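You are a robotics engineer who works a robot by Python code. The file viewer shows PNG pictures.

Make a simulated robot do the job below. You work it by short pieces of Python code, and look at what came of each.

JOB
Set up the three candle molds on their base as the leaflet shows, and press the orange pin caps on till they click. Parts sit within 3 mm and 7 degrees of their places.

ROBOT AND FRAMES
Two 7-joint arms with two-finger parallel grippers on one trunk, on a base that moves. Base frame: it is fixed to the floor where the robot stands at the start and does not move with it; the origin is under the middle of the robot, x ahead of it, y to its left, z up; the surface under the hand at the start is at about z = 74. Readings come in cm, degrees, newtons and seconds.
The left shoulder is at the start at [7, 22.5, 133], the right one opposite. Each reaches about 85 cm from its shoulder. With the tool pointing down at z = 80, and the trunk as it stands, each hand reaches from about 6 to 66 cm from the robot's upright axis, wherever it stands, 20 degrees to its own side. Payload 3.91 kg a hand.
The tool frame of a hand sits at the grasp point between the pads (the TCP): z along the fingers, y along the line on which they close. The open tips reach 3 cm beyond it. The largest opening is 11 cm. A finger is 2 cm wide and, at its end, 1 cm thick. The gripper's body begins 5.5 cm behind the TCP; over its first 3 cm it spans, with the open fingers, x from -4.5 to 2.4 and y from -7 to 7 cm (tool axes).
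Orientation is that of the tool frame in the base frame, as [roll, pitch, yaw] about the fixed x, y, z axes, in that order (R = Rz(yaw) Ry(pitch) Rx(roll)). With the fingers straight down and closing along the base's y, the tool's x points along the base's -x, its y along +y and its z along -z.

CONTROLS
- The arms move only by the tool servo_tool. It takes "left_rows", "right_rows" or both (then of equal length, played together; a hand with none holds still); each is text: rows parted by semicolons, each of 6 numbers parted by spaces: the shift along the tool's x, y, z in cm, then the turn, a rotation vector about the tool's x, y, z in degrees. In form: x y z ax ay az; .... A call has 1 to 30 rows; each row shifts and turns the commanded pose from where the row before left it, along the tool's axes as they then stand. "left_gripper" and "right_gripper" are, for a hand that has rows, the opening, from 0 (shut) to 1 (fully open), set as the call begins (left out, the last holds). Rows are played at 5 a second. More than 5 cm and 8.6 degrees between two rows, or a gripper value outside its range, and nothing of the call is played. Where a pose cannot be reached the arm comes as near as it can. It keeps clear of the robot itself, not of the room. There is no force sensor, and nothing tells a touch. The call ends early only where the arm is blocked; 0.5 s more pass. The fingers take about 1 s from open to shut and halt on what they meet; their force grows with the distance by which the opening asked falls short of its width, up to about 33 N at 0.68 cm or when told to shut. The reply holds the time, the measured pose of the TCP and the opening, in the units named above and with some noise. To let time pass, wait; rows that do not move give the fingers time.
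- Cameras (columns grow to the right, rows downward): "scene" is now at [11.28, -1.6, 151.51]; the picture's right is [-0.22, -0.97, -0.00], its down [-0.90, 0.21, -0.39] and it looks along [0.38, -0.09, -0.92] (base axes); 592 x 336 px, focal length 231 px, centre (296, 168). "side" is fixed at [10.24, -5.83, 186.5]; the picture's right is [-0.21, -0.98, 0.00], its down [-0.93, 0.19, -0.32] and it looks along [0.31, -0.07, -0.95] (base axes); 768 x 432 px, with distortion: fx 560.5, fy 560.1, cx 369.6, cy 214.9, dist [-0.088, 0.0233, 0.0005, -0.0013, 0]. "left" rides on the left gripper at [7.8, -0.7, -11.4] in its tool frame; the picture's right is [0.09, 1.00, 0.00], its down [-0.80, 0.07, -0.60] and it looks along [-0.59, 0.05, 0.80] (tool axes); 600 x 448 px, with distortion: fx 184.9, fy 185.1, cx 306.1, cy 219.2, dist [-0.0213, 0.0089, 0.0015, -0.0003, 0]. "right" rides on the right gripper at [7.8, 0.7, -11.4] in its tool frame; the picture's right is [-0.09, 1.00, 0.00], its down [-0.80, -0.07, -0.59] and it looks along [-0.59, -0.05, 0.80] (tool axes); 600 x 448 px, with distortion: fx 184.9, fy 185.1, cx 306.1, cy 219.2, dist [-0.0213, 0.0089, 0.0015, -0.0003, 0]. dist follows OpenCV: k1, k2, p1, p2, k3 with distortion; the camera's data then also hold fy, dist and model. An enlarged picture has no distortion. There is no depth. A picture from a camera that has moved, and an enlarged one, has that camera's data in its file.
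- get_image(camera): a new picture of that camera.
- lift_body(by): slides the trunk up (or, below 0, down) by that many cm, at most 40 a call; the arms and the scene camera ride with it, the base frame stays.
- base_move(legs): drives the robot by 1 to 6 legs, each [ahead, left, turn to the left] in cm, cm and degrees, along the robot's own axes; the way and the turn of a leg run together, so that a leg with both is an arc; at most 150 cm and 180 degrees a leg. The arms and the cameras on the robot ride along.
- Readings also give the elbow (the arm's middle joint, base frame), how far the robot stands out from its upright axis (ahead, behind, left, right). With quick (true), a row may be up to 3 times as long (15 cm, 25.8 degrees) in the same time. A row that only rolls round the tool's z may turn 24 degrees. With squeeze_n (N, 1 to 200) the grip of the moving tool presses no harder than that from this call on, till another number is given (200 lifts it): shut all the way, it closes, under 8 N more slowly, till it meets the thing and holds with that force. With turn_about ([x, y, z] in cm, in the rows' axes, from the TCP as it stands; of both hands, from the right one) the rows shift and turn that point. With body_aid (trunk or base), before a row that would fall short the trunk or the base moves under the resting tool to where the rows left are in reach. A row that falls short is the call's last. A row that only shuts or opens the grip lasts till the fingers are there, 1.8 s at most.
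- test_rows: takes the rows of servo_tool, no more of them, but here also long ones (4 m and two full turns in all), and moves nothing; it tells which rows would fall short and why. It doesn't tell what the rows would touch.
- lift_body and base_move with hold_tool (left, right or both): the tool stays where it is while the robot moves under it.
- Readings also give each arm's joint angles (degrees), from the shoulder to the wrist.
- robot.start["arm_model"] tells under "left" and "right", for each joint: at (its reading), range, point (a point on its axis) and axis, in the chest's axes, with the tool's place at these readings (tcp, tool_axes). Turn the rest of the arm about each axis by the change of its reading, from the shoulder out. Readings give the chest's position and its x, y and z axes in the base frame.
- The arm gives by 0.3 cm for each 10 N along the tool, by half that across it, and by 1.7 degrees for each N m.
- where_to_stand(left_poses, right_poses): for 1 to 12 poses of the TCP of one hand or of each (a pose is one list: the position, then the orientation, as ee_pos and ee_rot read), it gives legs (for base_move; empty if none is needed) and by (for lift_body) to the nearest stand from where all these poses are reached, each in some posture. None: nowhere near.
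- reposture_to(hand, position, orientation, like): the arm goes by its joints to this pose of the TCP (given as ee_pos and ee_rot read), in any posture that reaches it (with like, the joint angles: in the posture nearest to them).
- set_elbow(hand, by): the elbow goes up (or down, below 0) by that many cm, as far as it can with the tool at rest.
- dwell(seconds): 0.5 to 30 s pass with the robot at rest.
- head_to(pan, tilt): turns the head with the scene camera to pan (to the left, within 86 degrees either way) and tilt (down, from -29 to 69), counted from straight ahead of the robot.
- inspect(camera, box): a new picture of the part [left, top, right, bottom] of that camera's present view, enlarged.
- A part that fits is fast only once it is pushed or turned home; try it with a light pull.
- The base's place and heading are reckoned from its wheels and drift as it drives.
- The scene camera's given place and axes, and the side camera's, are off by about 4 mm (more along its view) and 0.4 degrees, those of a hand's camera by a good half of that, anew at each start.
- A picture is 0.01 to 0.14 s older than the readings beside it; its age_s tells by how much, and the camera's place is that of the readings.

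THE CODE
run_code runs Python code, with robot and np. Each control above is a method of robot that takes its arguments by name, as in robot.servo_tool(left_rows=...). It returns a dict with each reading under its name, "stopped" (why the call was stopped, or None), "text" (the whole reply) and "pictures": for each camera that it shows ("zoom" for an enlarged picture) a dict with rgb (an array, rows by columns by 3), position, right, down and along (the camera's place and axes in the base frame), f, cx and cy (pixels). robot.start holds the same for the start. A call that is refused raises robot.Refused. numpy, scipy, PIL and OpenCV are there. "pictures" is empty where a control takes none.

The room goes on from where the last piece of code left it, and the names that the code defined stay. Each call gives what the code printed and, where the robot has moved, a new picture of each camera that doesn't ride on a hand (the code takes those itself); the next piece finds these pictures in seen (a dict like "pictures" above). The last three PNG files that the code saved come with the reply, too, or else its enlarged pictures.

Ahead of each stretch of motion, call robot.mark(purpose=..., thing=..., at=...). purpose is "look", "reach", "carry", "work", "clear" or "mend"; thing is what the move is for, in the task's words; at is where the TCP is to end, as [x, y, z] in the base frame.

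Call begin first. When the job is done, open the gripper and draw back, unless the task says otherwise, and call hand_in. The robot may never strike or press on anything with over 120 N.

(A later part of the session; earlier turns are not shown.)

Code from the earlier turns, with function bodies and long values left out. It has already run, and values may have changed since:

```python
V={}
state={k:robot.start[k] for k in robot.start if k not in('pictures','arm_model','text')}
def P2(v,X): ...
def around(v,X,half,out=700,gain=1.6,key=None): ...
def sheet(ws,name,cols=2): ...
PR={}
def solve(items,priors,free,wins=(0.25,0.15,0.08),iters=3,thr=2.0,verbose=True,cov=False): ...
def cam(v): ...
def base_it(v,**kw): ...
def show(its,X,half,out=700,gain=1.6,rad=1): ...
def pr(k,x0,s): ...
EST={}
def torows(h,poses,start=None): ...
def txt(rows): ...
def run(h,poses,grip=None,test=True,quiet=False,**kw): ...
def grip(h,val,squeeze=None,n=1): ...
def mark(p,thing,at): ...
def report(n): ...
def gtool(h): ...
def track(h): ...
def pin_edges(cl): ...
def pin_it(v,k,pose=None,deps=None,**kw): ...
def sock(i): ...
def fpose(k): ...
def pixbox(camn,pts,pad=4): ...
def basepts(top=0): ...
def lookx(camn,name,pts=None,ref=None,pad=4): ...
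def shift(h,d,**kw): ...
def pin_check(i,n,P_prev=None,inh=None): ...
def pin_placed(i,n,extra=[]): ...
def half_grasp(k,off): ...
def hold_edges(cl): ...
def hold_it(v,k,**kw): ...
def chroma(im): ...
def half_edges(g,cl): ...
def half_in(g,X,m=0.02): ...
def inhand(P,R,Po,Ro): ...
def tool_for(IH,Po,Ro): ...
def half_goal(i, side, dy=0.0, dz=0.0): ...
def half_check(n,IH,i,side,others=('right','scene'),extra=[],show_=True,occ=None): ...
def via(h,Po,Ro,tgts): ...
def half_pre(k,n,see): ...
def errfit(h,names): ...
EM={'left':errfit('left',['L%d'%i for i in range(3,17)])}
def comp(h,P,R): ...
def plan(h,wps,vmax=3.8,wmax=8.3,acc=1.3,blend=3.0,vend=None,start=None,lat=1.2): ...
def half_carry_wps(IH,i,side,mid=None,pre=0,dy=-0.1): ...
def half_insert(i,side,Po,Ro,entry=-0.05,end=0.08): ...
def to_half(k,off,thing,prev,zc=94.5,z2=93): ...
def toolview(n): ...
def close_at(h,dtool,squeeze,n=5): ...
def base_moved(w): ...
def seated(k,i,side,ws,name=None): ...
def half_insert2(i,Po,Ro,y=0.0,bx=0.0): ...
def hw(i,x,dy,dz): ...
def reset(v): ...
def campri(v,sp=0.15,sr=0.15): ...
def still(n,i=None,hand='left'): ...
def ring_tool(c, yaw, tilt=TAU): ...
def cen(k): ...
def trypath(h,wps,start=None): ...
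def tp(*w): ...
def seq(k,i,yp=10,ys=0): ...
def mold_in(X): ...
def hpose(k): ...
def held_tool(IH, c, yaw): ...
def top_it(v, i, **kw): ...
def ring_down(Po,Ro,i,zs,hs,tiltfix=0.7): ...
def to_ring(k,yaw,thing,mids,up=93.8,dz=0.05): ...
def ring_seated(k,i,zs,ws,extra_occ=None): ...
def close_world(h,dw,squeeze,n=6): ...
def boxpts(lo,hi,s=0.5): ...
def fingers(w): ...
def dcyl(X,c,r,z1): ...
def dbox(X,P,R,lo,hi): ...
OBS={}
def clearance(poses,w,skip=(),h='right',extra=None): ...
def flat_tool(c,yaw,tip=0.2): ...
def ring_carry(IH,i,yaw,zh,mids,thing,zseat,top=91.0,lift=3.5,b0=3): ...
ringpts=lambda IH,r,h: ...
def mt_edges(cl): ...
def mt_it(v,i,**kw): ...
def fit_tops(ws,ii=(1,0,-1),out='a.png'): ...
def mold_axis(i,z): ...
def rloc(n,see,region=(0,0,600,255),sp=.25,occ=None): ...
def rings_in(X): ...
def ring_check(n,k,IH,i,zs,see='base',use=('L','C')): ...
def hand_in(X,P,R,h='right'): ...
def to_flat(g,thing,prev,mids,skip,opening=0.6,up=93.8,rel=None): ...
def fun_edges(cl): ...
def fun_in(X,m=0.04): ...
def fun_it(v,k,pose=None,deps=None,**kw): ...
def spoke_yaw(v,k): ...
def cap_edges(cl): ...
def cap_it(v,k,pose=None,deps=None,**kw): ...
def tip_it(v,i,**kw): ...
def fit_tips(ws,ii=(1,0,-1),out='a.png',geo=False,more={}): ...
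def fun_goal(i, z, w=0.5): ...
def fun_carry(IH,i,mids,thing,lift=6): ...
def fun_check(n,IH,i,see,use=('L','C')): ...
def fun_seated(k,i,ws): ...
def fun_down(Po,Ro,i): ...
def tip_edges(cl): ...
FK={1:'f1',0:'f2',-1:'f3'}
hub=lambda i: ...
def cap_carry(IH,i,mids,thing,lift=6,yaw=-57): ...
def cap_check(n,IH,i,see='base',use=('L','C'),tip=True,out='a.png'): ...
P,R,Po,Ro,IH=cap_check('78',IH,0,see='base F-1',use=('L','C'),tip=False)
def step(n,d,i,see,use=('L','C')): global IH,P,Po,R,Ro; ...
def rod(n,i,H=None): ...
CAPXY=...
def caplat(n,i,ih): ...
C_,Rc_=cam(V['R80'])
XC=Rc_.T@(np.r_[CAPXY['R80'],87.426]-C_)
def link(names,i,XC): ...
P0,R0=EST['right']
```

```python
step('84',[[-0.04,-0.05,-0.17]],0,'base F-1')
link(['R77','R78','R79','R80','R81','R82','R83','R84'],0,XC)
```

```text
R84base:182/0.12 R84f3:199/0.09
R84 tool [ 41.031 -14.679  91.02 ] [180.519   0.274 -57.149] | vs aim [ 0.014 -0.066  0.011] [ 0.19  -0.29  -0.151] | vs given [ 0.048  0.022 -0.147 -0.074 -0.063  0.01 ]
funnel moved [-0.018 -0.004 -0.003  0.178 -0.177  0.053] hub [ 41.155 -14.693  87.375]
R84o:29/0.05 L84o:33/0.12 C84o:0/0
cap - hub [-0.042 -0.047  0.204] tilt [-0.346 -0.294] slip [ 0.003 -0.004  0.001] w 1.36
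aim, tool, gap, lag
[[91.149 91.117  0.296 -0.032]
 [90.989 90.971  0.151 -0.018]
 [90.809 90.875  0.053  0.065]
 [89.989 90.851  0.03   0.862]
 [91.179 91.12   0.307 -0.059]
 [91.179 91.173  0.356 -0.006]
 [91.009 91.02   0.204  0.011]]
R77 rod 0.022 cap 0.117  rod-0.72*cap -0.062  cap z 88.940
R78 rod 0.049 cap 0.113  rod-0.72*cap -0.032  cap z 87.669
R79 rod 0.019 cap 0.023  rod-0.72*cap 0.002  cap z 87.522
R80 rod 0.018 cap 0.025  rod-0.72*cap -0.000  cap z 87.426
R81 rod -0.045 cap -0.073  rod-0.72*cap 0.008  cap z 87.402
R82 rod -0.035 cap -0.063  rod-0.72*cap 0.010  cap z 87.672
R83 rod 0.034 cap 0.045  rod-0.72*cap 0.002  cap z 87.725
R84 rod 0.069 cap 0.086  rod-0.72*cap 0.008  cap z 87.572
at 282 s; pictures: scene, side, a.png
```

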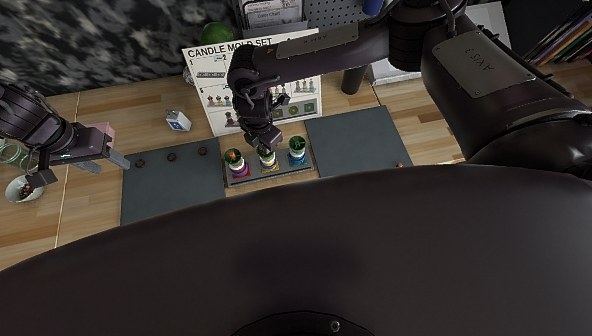

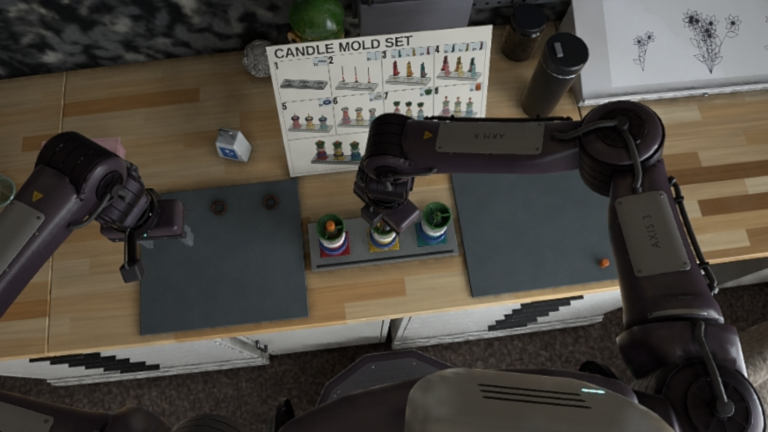

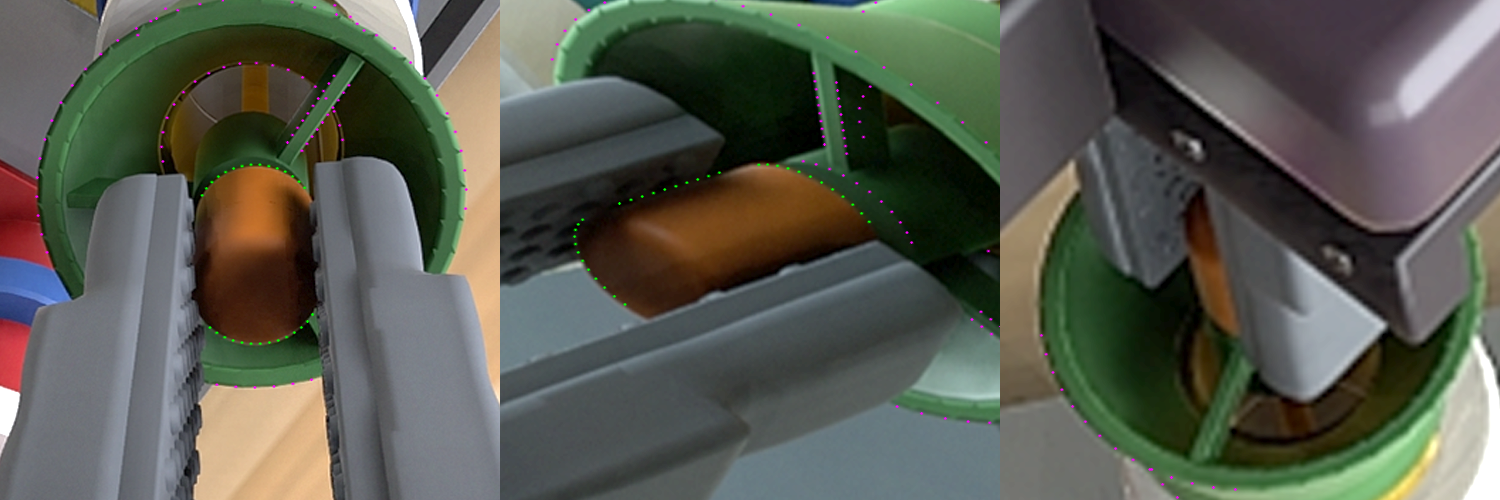

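```python
C_,Rc_=cam(V['R70']);XC1=Rc_.T@(np.r_[CAPXY['R70'],87.38]-C_)
link(['R%d'%k for k in range(67,76)],1,XC1)
mark('work','orange pin cap (yellow mold): press home',[41.1,-14.67,90.87])
step('85',[[0.03,0.02,-0.25]],0,'base F-1')
OBS['cap0']=[(np.r_[hub(0)[:2],87.3],0.8,89.2)]
EM['right']=np.array([-0.17,-0.08,-0.1,0,0])
g=flat_tool(cen('c2'),-57,0.45);print(g[0])
print(robot.test_rows(right_rows=txt(torows('right',[(np.r_[EST['right'][0][:2],94.2],EST['right'][1]),(np.array([37,-32,94.2]),g[1]),(g[0]+[0,0,6],g[1]),g])))['text'])
```

```text
R67 rod 0.050 cap 0.010  rod-0.72*cap 0.043  cap z 88.882
R68 rod 0.049 cap 0.010  rod-0.72*cap 0.042  cap z 88.536
R69 rod 0.057 cap 0.109  rod-0.72*cap -0.022  cap z 87.789
R70 rod 0.019 cap 0.047  rod-0.72*cap -0.015  cap z 87.380
R71 rod -0.008 cap 0.010  rod-0.72*cap -0.015  cap z 87.368
R72 rod 0.054 cap 0.064  rod-0.72*cap 0.008  cap z 87.608
R73 rod 0.045 cap 0.057  rod-0.72*cap 0.004  cap z 87.411
R74 rod -0.050 cap -0.092  rod-0.72*cap 0.017  cap z 87.351
R75 rod 0.089 cap 0.100  rod-0.72*cap 0.017  cap z 87.414
R85base:183/0.12 R85f3:193/0.09
R85 tool [ 41.073 -14.675  90.873] [180.482   0.299 -57.22 ] | vs aim [ 0.026 -0.082  0.114] [ 0.191 -0.246 -0.222] | vs given [ 0.08  -0.051 -0.208 -0.094 -0.041  0.14 ]
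funnel moved [-0.    -0.002 -0.001 -0.019  0.064  0.012] hub [ 41.157 -14.694  87.374]
R85o:29/0.04 L85o:31/0.19 C85o:0/0
cap - hub [-0.008 -0.034  0.048] tilt [-0.357 -0.139] slip [-0.008 -0.001  0.01 ] w 1.36
aim, tool, gap, lag
[[91.149 91.117  0.296 -0.032]
 [90.989 90.971  0.151 -0.018]
 [90.809 90.875  0.053  0.065]
 [89.989 90.851  0.03   0.862]
 [91.179 91.12   0.307 -0.059]
 [91.179 91.173  0.356 -0.006]
 [91.009 91.02   0.204  0.011]
 [90.759 90.873  0.048  0.114]]
[ 26.955 -58.387  77.976]
every row is in reach
at 282 s; pictures: scene, side, a.png
```

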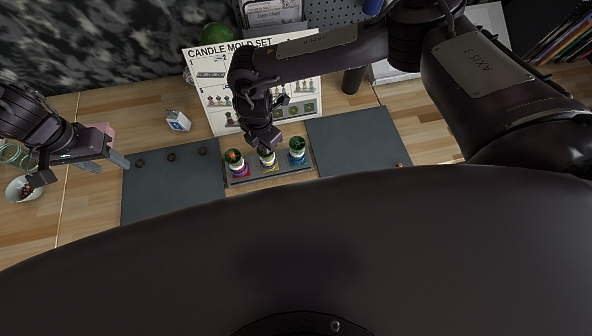

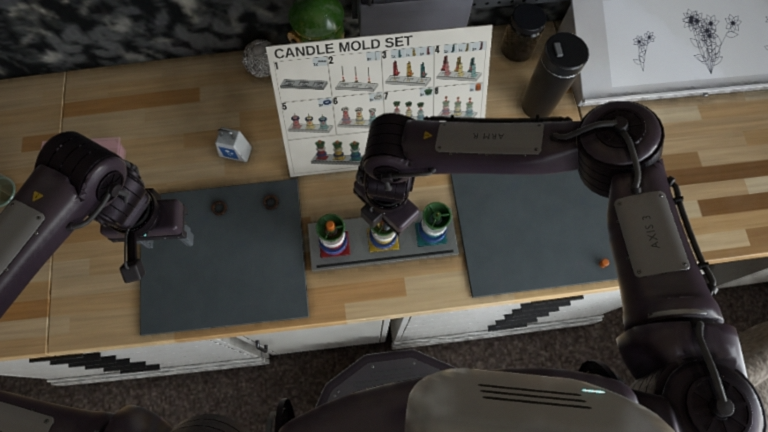

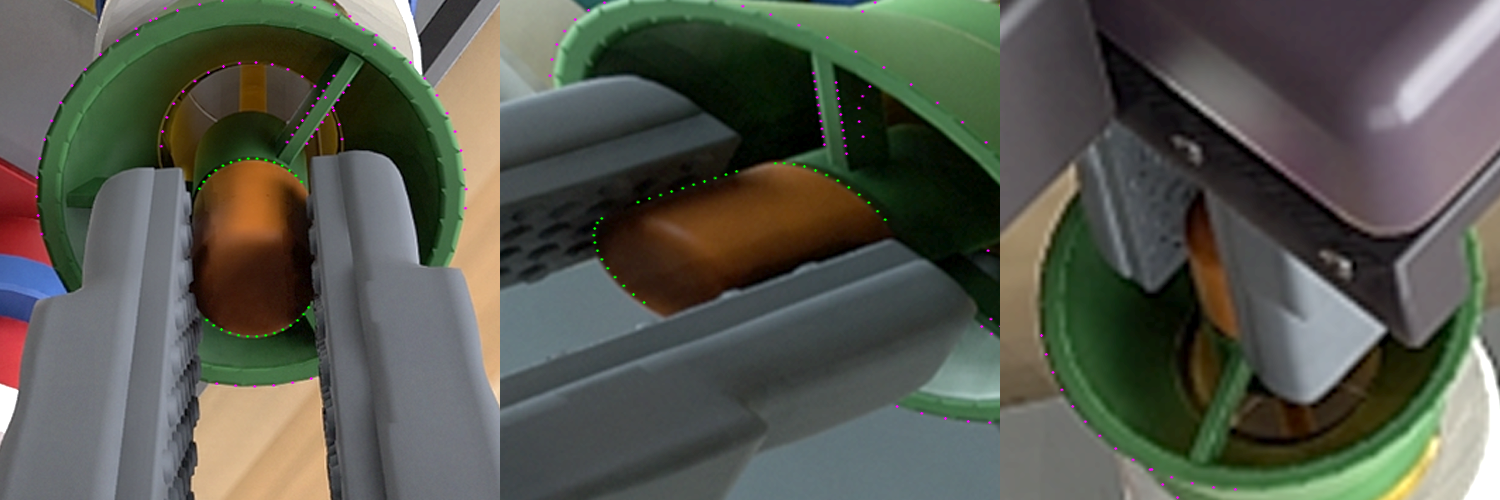

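```python
ps=to_flat(g,'orange pin cap (for the teal mold)','orange pin cap (yellow mold)',[((36.5,-31,94.2),None)],('c2',),opening=0.3,up=94.2)
print(len(ps),np.array([p for p,_ in ps]).round(1).tolist())
clearance(ps[1:],3.3,('c2',))
_=cap_check('86',IH,0,see='base F-1',use=('L','C'),tip=False,out='b.png')
run('right',ps)
v,its,P,R=rloc('87','c2')
print('cap in hand frame',R.T@(cen('c2')-P))
sheet([show(its,cen('c2')+[0,0,1],4,700,gain=2,rad=.8)],'a.png',1)
```

```text
t=283.2 rows=1 right aim [ 41.047 -14.593  90.759] [180.172   0.272 -57.   ] read-aim [ 0.023 -0.087  0.141] [ 0.369 -0.152 -0.302] w 3.23 q [80.9, 9.1, -108.5, 83.1, -68.4, -6.6, 36.5] trunk 133.13
clearance {'cap0': (0.29, 0), 'matR': (0.55, 16), 'pin0': (1.16, 0), 'fun0': (2.03, 0), 'pin-1': (2.82, 3)}
20 [[41.0, -14.6, 91.5], [41.0, -14.7, 93.2], [40.8, -15.6, 94.1], [40.2, -17.7, 94.2], [39.3, -20.9, 94.2], [38.3, -24.5, 94.2], [37.3, -28.1, 94.1], [36.2, -31.7, 93.6], [35.1, -35.2, 92.7], [33.9, -38.5, 91.4], [32.8, -41.9, 90.2], [31.6, -45.2, 88.9], [30.5, -48.6, 87.7], [29.3, -52.0, 86.4], [28.2, -55.1, 85.3], [27.5, -57.1, 84.0], [27.2, -58.1, 82.0], [27.1, -58.3, 79.7], [27.1, -58.3, 78.5], [27.1, -58.3, 78.1]]
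clearance {'matR': (0.55, 18), 'cap0': (0.77, 0), 'pin0': (1.44, 0), 'fun0': (1.49, 0), 'pin-1': (2.82, 5)}
R86base:196/0.14 R86f3:188/0.09
R86 tool [ 41.068 -14.652  90.659] [180.36    0.256 -57.208] | vs aim [ 0.021 -0.059 -0.1  ] [ 0.089 -0.167 -0.209] | vs given [ 0.153 -0.025 -0.234 -0.084 -0.204 -0.171]
funnel moved [ 0.009 -0.01   0.001  0.043 -0.214  0.05 ] hub [ 41.156 -14.705  87.375]
R86o:60/0.05 L86o:51/0.11 C86o:0/0
cap - hub [ 0.006 -0.061  0.041] tilt [-0.537 -1.073] slip [ 0.058  0.009 -0.208] w 3.23
t=288.2 rows=20 right aim [ 27.125 -58.307  78.076] [180.   0. -57.] read-aim [-0.295 -0.013  0.144] [ 0.306  0.079 -0.3  ] w 3.23 q [66.4, 70.3, -120.3, 87.9, -37.0, -5.9, -20.8] trunk 133.24
R87c2:60/0.07
R87 tool [ 26.87  -58.321  78.01 ] [180.099   0.098 -57.137] | vs aim [-0.254 -0.014 -0.066] [ 0.136 -0.03  -0.137] | vs given [-0.003 -0.039 -0.054  0.002  0.008  0.001]
cap in hand frame [ 0.108 -0.029  3.484]
at 288 s; pictures: scene, side, b.png, a.png
```

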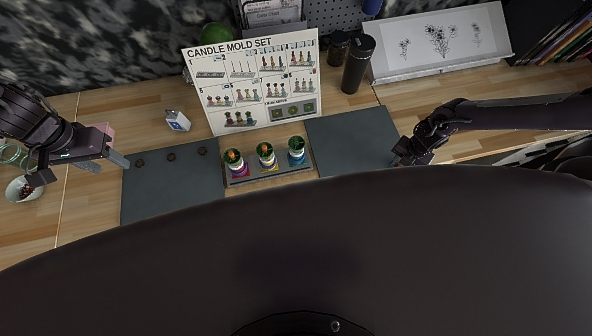

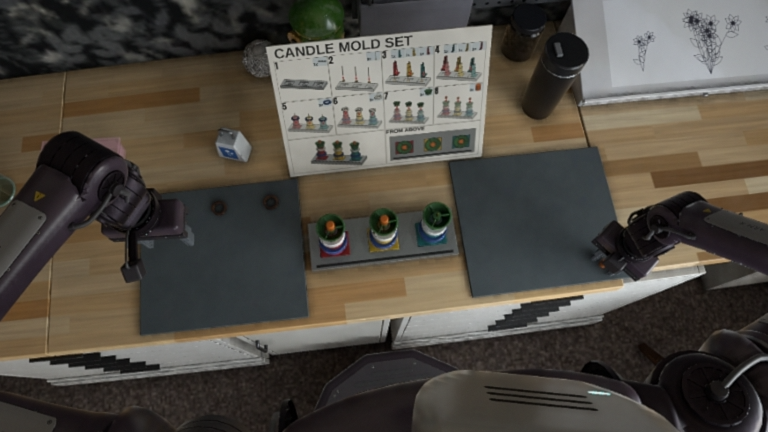

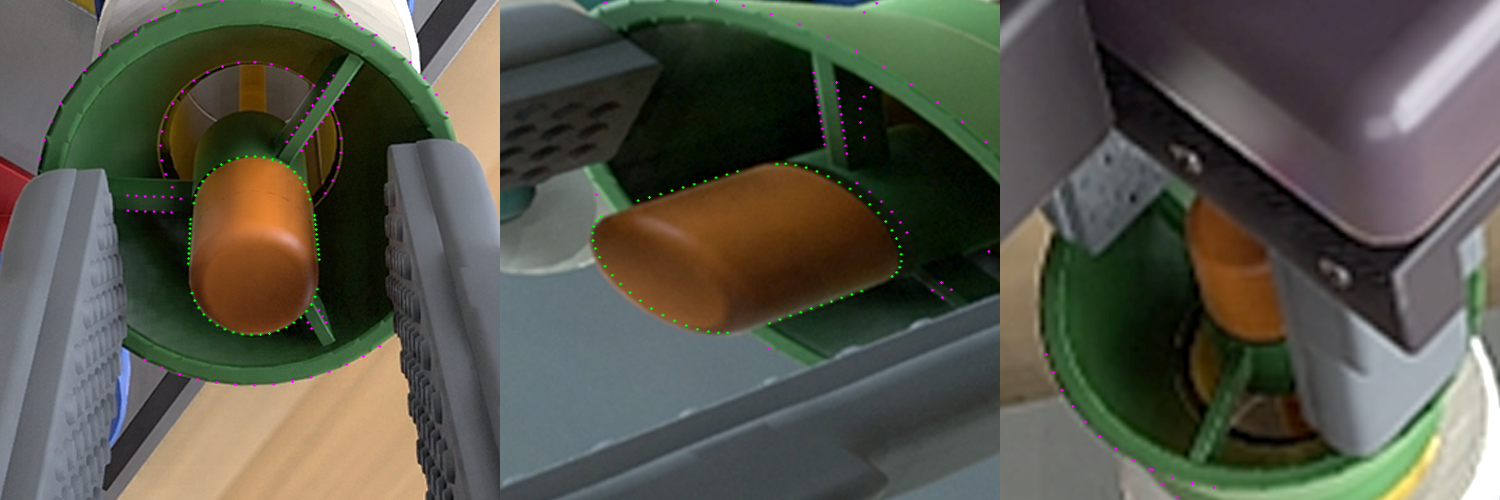

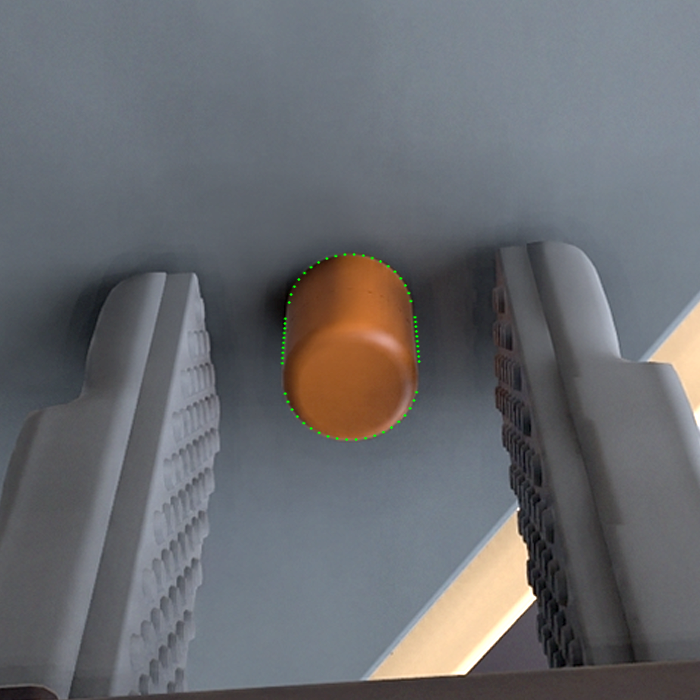

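```python
def freecap(n,c0):
    v=V[n];x0=np.r_[c0,0,0,0];PR['o']=x0.copy()
    solve([cap_it(v,'o',fpose('o'),['o'],wt=1)],[pr('o',x0,[3,3,3,.01,.01,.01])],['o'],wins=(0.2,0.1,0.06,0.04),verbose=False)
    C_,Rc_=cam(v);return PR['o'][:3].copy(),Rc_.T@(PR['o'][:3]-C_)
for n,c0 in (('R76',cen('c3')),('R87',cen('c2')),('R86',hub(0)+[0.006,-0.061,0.041]),('R75',hub(1)+[-0.026,-0.059,0.074])):
    w_,c_=freecap(n,c0);print(n,'shift',w_-c0,'cam frame',c_)
print('held cap 2 in cam frame',XC,'cap 1',XC1)
x76=freecap('R76',cen('c3'))[1];x87=freecap('R87',cen('c2'))[1]
C_,Rc_=cam(V['R87']);est=C_+Rc_@(XC+x87-x76);print('in hand',R.T@(est-P),'direct',R.T@(cen('c2')-P))
```

```text
R76 shift [-0.001  0.001 -0.003] cam frame [ 0.249 -2.813 16.495]
R87 shift [ 0.    -0.001  0.002] cam frame [ 0.217 -2.835 16.409]
R86 shift [ 0.001 -0.022  0.059] cam frame [ 0.251 -2.717 16.124]
R75 shift [ 0.007 -0.043  0.111] cam frame [ 0.228 -2.796 16.351]
held cap 2 in cam frame [ 0.246 -2.807 16.387] cap 1 [ 0.236 -2.856 16.451]
in hand [ 0.169 -0.026  3.392] direct [ 0.108 -0.029  3.484]
at 288 s; pictures: none, as the robot has not moved
```

```python
mark('reach','orange pin cap (for the teal mold)',g[0])
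grip('right',0.0,squeeze=200)
IH=inhand(P,R,cen('c2'),np.eye(3));IH[0][:]=[0.15,-0.01,3.42]
EM['right']=np.array([-0.05,-0.07,-0.03,0,0])
del OBS['c2']
ps=cap_carry(IH,-1,[(36.5,-34.5,91.5)],'orange pin cap (for the teal mold)')
print(len(ps))
assert 1.2<state['right_grip_width']<1.55
```

```text
t=289.2 rows=1 right aim [ 27.125 -58.307  78.076] [180.   0. -57.] read-aim [-0.285  0.037  0.104] [ 0.306  0.079 -0.3  ] w 1.36 q [66.4, 70.3, -120.3, 87.9, -37.1, -5.9, -20.7] trunk 133.24
[[27.2, -58.4, 75.3], [27.2, -58.4, 77.2], [27.5, -57.8, 79.6], [28.0, -56.4, 81.4], [29.0, -53.8, 82.7], [30.2, -50.7, 84.2], [31.4, -47.6, 85.6], [32.6, -44.5, 87.0], [33.8, -41.4, 88.4], [35.1, -38.2, 89.8], [36.3, -35.0, 90.9], [37.6, -31.7, 91.6], [38.9, -28.5, 91.8], [39.8, -26.2, 91.9], [40.3, -25.1, 91.5], [40.4, -24.7, 90.2], [40.4, -24.7, 89.3], [40.4, -24.7, 88.9]]
clearance {'matR': (0.46, 0)}
18
at 289 s; pictures: scene, side
```

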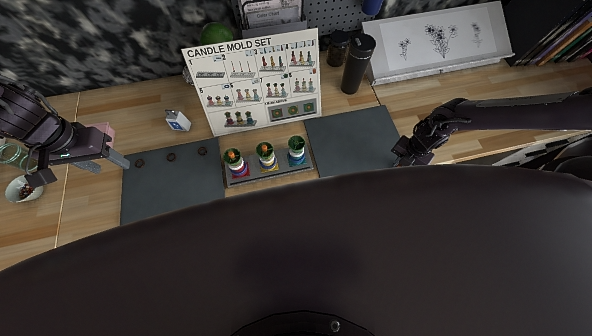

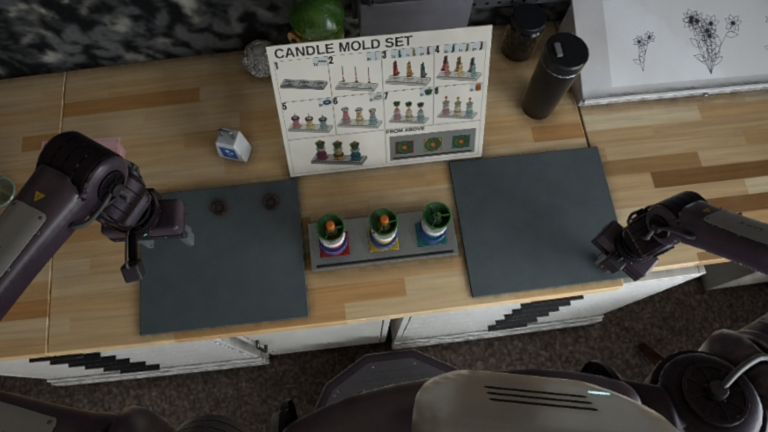

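```python
run('right',ps)
tp_old=PR['tp-1'].copy();IH_0=(IH[0].copy(),IH[1])
P,R,Po,Ro,IH=cap_check('88',IH,-1,see='base',use=('C','S'),tip=True)
print(tp_old,PR['tp-1'],P+R@IH_0[0]-PR['tp-1'])
```

```text
t=293.7 rows=18 right aim [ 40.353 -24.61   92.35 ] [180.099   0.098 -57.   ] read-aim [-0.283  0.04   0.24 ] [ 0.116  0.193 -0.3  ] w 1.36 q [82.8, 27.2, -107.6, 95.9, -69.6, -8.5, 30.5] trunk 133.19
R88base:162/0.1
R88 tool [ 40.157 -24.639  92.236] [180.075   0.154 -57.208] | vs aim [-0.195 -0.029 -0.114] [ 0.034  0.051 -0.208] | vs given [ 0.218 -0.119 -0.277 -0.004 -0.004 -0.001]
funnel moved [ 0.026 -0.038 -0.057 -0.622 -0.439 -0.273] hub [ 40.378 -24.73   87.304]
R88o:29/0.04 C88o:0/0 S88o:0/0
R88tp-1:0/0 C88tp-1:0/0 S88tp-1:0/0
pin - hub [0.    0.    1.026] cap - pin [-0.098 -0.072  0.498]
cap - hub [-0.098 -0.072  1.524] tilt [-0.493  0.251] slip [ 0.063 -0.001 -0.012] w 1.36
[ 40.394 -24.792  88.331] [ 40.378 -24.73   88.33 ] [-0.132 -0.019  0.485]
at 294 s; pictures: scene, side, a.png
```

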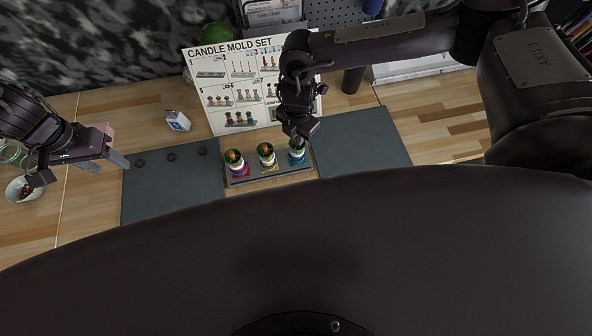

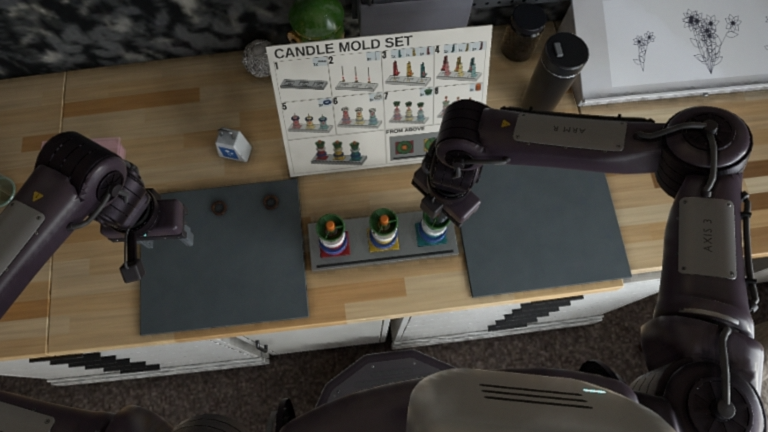

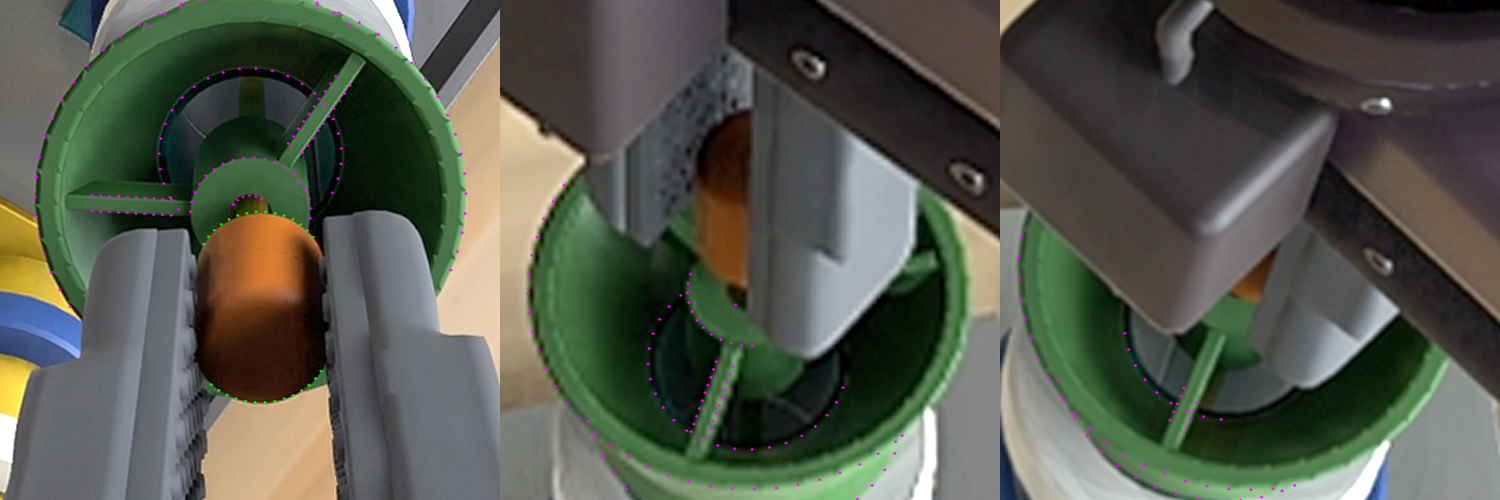

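```python
IH=((IH[0]+IH_0[0])/2,IH[1]);Po=P+R@IH[0]
t=np.array([40.375,-24.745]);zh=87.34
mark('work','orange pin cap (teal mold)',[t[0],t[1],zh+3.47])
run('right',via('right',Po,Ro,[(np.r_[t,zh+z],Ro) for z in (1.33,1.15)]))
IH_1=(IH[0].copy(),IH[1])
P,R,Po,Ro,IH=cap_check('89',IH,-1,see='base',use=('C','S'),tip=False)
print(IH[0],P+R@IH_1[0]-np.r_[t,88.33])
x,w,u=rod('R89',-1);print('rod',x,w,'cap',(Po-sock(-1))@u,'hub',(hub(-1)-sock(-1))@u,rod('R88',-1))
```

```text
t=294.4 rows=2 right aim [ 40.465 -24.579  92.019] [180.099   0.098 -57.   ] read-aim [-0.175 -0.121  0.151] [ 0.116  0.193 -0.3  ] w 1.36 q [82.4, 27.0, -107.8, 95.1, -69.2, -8.6, 29.9] trunk 133.19
R89base:164/0.12
R89 tool [ 40.315 -24.64   91.858] [179.967   0.114 -57.197] | vs aim [-0.15  -0.06  -0.161] [-0.058  0.119 -0.197] | vs given [ 0.046 -0.078 -0.148  0.002 -0.014 -0.026]
funnel moved [ 0.005  0.01   0.021 -0.121  0.054  0.058] hub [ 40.385 -24.715  87.324]
R89o:29/0.03 C89o:0/0 S89o:0/0
cap - hub [ 0.039 -0.083  1.117] tilt [-0.159  0.353] slip [0.018 0.002 0.002] w 1.36
[ 0.199 -0.008  3.416] [ 0.041 -0.037  0.114]
rod 0.03128957756249548 0.33348971884313194 cap -0.01635668517751186 hub -0.022671080851851187 (np.float64(0.005138490074028154), np.float64(0.39166386997942815), array([-0.884, -0.468,  0.   ]))
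at 294 s; pictures: scene, side, a.png
```

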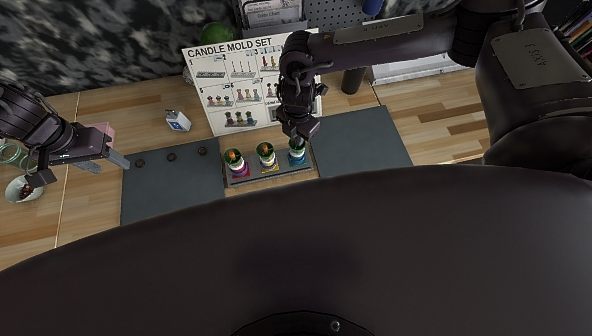

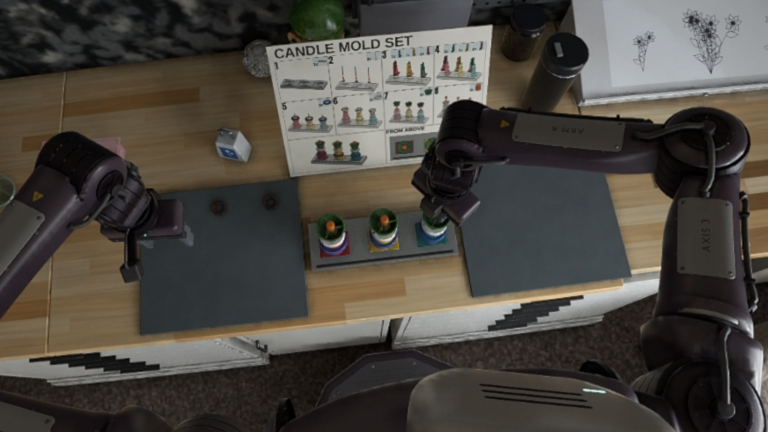

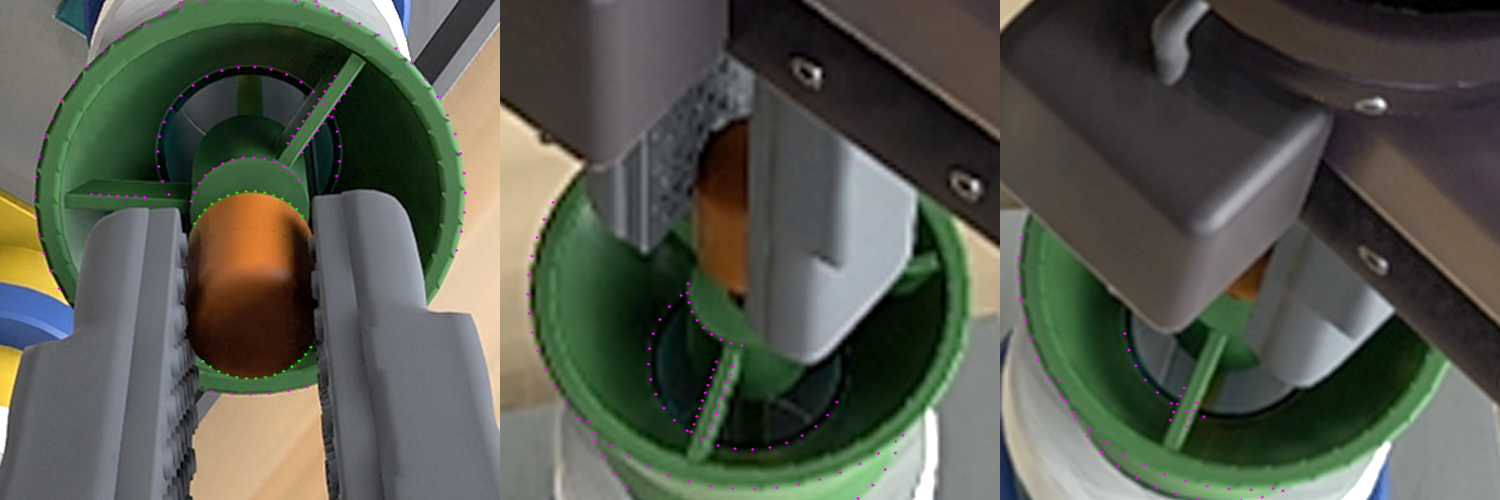

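```python
ZL=[(EST['right'][0][2],P[2],(Po-hub(-1))[2])]
IH=(np.array([0.18,-0.008,3.416]),IH[1])
step('90',[[-0.03,0.04,-0.15],[-0.04,0.05,-0.38],[-0.04,0.05,-0.6],[-0.04,0.05,-0.82]],-1,'base',use=('C','S'))
```

```text
R90base:161/0.12
R90 tool [ 40.286 -24.619  91.131] [180.042   0.184 -57.227] | vs aim [-0.139 -0.089 -0.067] [ 0.042  0.095 -0.227] | vs given [ 0.006 -0.141 -0.215 -0.    -0.01  -0.012]
funnel moved [-0.004 -0.013 -0.022  0.14   0.051 -0.248] hub [ 40.384 -24.734  87.303]
R90o:29/0.04 C90o:0/0 S90o:0/0
cap - hub [ 0.02  -0.047  0.429] tilt [-0.193  0.078] slip [ 0.031 -0.    -0.017] w 1.36
aim, tool, gap, lag
[[92.019 91.858  1.117 -0.161]
 [91.199 91.131  0.429 -0.067]]
at 296 s; pictures: scene, side, a.png
```

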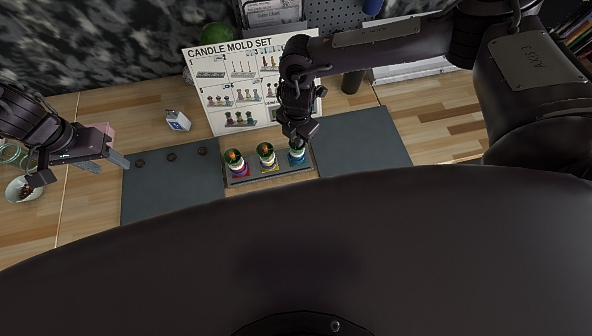

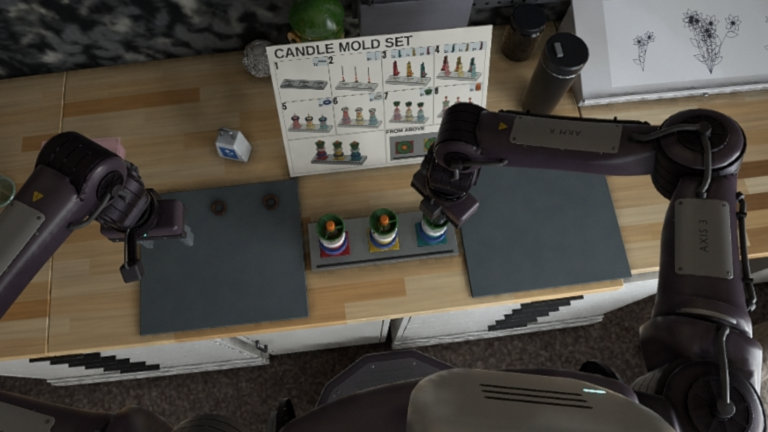

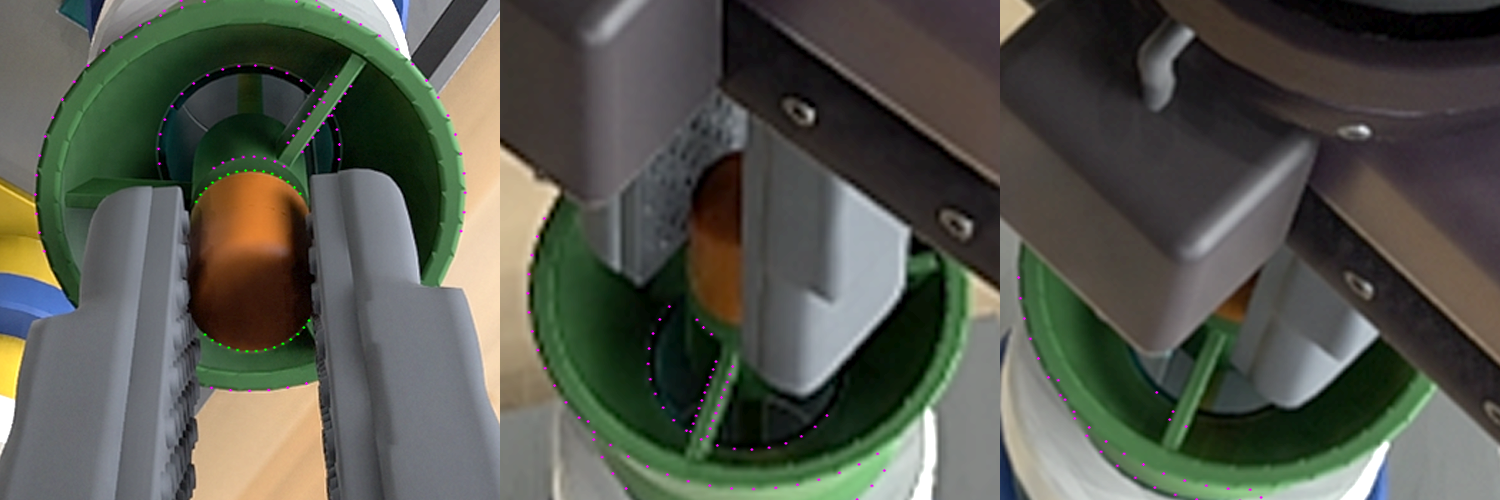

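```python
mark('work','orange pin cap (teal mold): press home',[40.3,-24.63,90.78])
step('91',[[0,0.01,-0.22],[0,0.01,-0.45],[-0.02,0,-0.75],[-0.04,-.02,-1.05],[-0.05,-.03,-1.3],[-0.05,-.03,-1.3]],-1,'base',use=('C','S'))
ws=[]
for n in ('R88','R90','R91'):
    v=dict(V[n]);v['C'],v['R']=cam(v);ws.append(around(v,hub(-1)+[0,0,-3.2],0.7,500,4))
sheet(ws,'b.png',3)
```

```text
R91base:160/0.12
R91 tool [ 40.354 -24.579  90.673] [180.416  -0.008 -57.251] | vs aim [-0.021 -0.02   0.774] [ 0.083 -0.323 -0.251] | vs given [ 0.046 -0.161 -0.338  0.022  0.006  0.063]
funnel moved [ 0.065 -0.046 -0.05   0.018 -0.087 -0.407] hub [ 40.445 -24.781  87.253]
R91o:28/0.04 C91o:0/0 S91o:0/0
cap - hub [0.039 0.03  0.066] tilt [-0.881  0.448] slip [ 0.003  0.016 -0.045] w 1.36
aim, tool, gap, lag
[[92.019 91.858  1.117 -0.161]
 [91.199 91.131  0.429 -0.067]
 [89.899 90.673  0.066  0.774]]
at 297 s; pictures: scene, side, a.png, b.png
```

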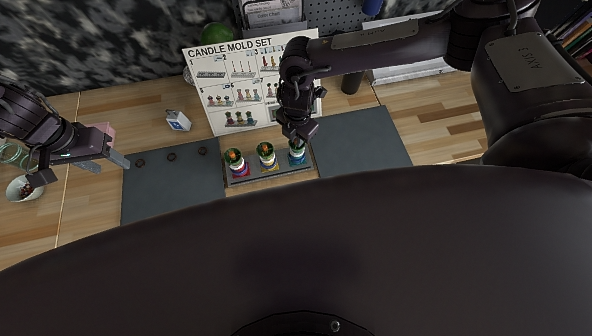

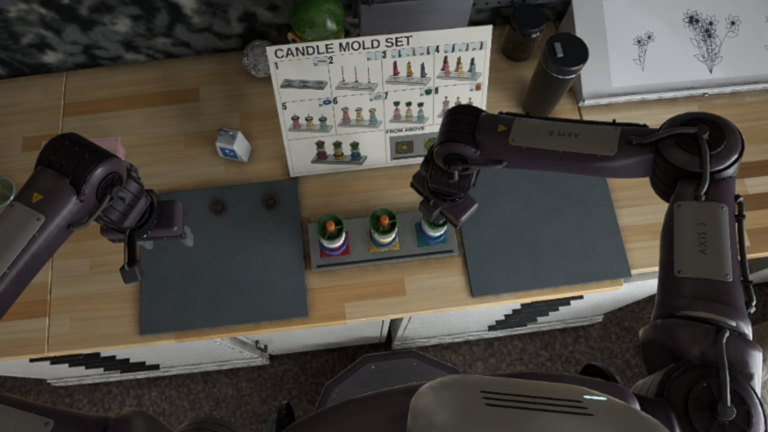

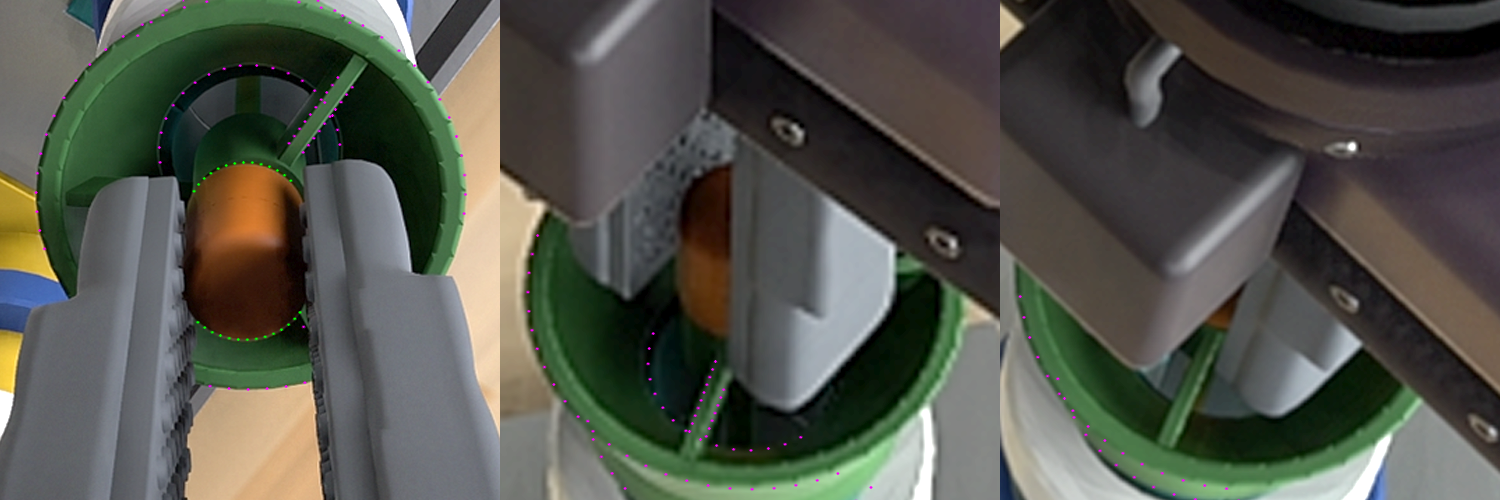

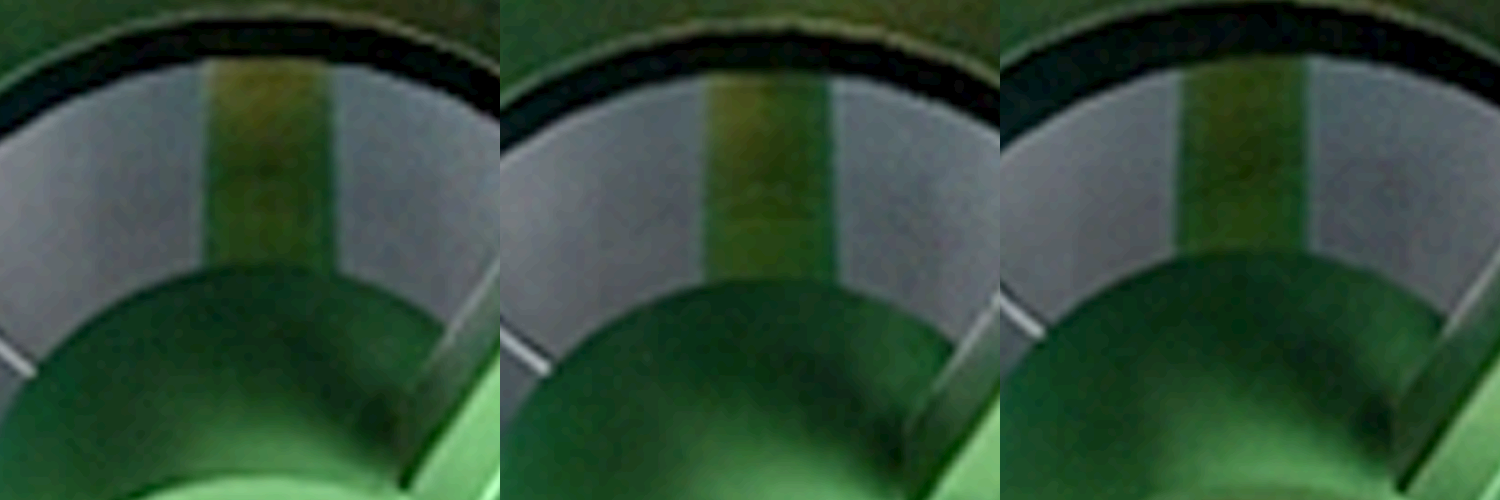

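```python
from scipy.ndimage import map_coordinates as mc, gaussian_filter1d as gf1
mark('work','orange pin cap (teal mold): light pull',[40.25,-24.66,90.95])
step('92',[[-0.01,0,0.4],[-0.02,-0.01,0.85],[-0.02,-0.01,1.19]],-1,'base',use=('C','S'))
PR['sf3']=np.array([40.37,-24.70,84.72,0.3,0.1,-95.5])
def refit(n,i):
    v=V[n];k=FK[i];C_,Rc_=cam(v);Po_=C_+Rc_@XC
    its=[base_it(v,occ=lambda X:mold_in(X)|rings_in(X)),fun_it(v,k,fpose('s'+k),['s'+k],occ=lambda X:capin(X,Po_),wt=1)]
    solve(its,[campri(v,.25,.15)],['cam_'+n],wins=(0.2,0.12,0.08,0.05,0.04),verbose=False)
def rod2(n,i):
    v=dict(V[n]);v['C'],v['R']=cam(v);H=np.r_[sock(i)[:2],87.35]
    u=np.cross(H-v['C'],[0,0,1.]);u/=np.linalg.norm(u)
    if u@[-.84,-.54,0]<0:u=-u
    s=np.arange(-.45,.4501,.005);prof=0;B_=v['rgb'][...,2].astype(float)
    for dz in np.linspace(-3.9,-3.35,12):
        px=P2(v,H+[0,0,dz]+s[:,None]*u);prof=prof-mc(B_,[px[:,1],px[:,0]],order=1)
    d=gf1(prof,3,order=1);a=np.argmax(d[:len(s)//2]);b=len(s)//2+np.argmin(d[len(s)//2:])
    f=lambda j:s[j]+.005*.5*(d[j-1]-d[j+1])/(d[j-1]-2*d[j]+d[j+1])
    return (f(a)+f(b))/2,f(b)-f(a),u
for n in ('R88','R89','R90','R91','R92'): refit(n,-1)
def link2(names,i,XC):
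    for n in names:
        x,w,u=rod2(n,i);C_,Rc_=cam(V[n]);c=C_+Rc_@XC;cl=(c-sock(i))@u
        print(n,'rod %.3f (w %.3f) cap %.3f  rod-0.72*cap %.3f  cap z %.3f'%(x,w,cl,x-.72*cl,c[2]))
XC3=XC+x87-x76
link2(['R77','R78','R80','R81','R82','R84'],0,XC)
link2(['R88','R89','R90','R91','R92'],-1,XC3)
```

```text
R92base:160/0.11
R92 tool [ 40.199 -24.737  90.942] [180.224   0.235 -57.187] | vs aim [-0.155 -0.168 -0.147] [ 0.183 -0.031 -0.188] | vs given [ 0.021 -0.117 -0.24   0.037 -0.017 -0.016]
funnel moved [-0.085 -0.051  0.044 -0.025 -0.006  0.043] hub [ 40.36  -24.831  87.297]
R92o:28/0.04 C92o:0/0 S92o:0/0
cap - hub [-0.031 -0.075  0.346] tilt [-0.375 -0.106] slip [ 0.011 -0.013 -0.056] w 1.35
aim, tool, gap, lag
[[92.019 91.858  1.117 -0.161]
 [91.199 91.131  0.429 -0.067]
 [89.899 90.673  0.066  0.774]
 [91.089 90.942  0.346 -0.147]]
Traceback (most recent call last):
  File "code23", line 16, in solve
    C,R,E,vis=it['fn'](True);q,nn,ok,sc=find_edges(it['v'],C,R,E,w,it.get('thr',thr),feat=it.get('feat'));ok&=vis
              ~~~~~~~~^^^^^^
  File "code23", line 50, in fn
    if kw.get('occ'): vis&=visible(Ew,C,kw['occ'],22)
                           ~~~~~~~^^^^^^^^^^^^^^^^^^^
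  File "code16", line 32, in visible
    return ~inside(E[:,None,:3]+d[:,None]*t[None,:,None]).any(1)
            ~~~~~~^^^^^^^^^^^^^^^^^^^^^^^^^^^^^^^^^^^^^^^
  File "code140", line 7, in <lambda>
    its=[base_it(v,occ=lambda X:mold_in(X)|rings_in(X)),fun_it(v,k,fpose('s'+k),['s'+k],occ=lambda X:capin(X,Po_),wt=1)]
                                                                                                     ^^^^^
NameError: name 'capin' is not defined
at 298 s; pictures: scene, side, a.png
```

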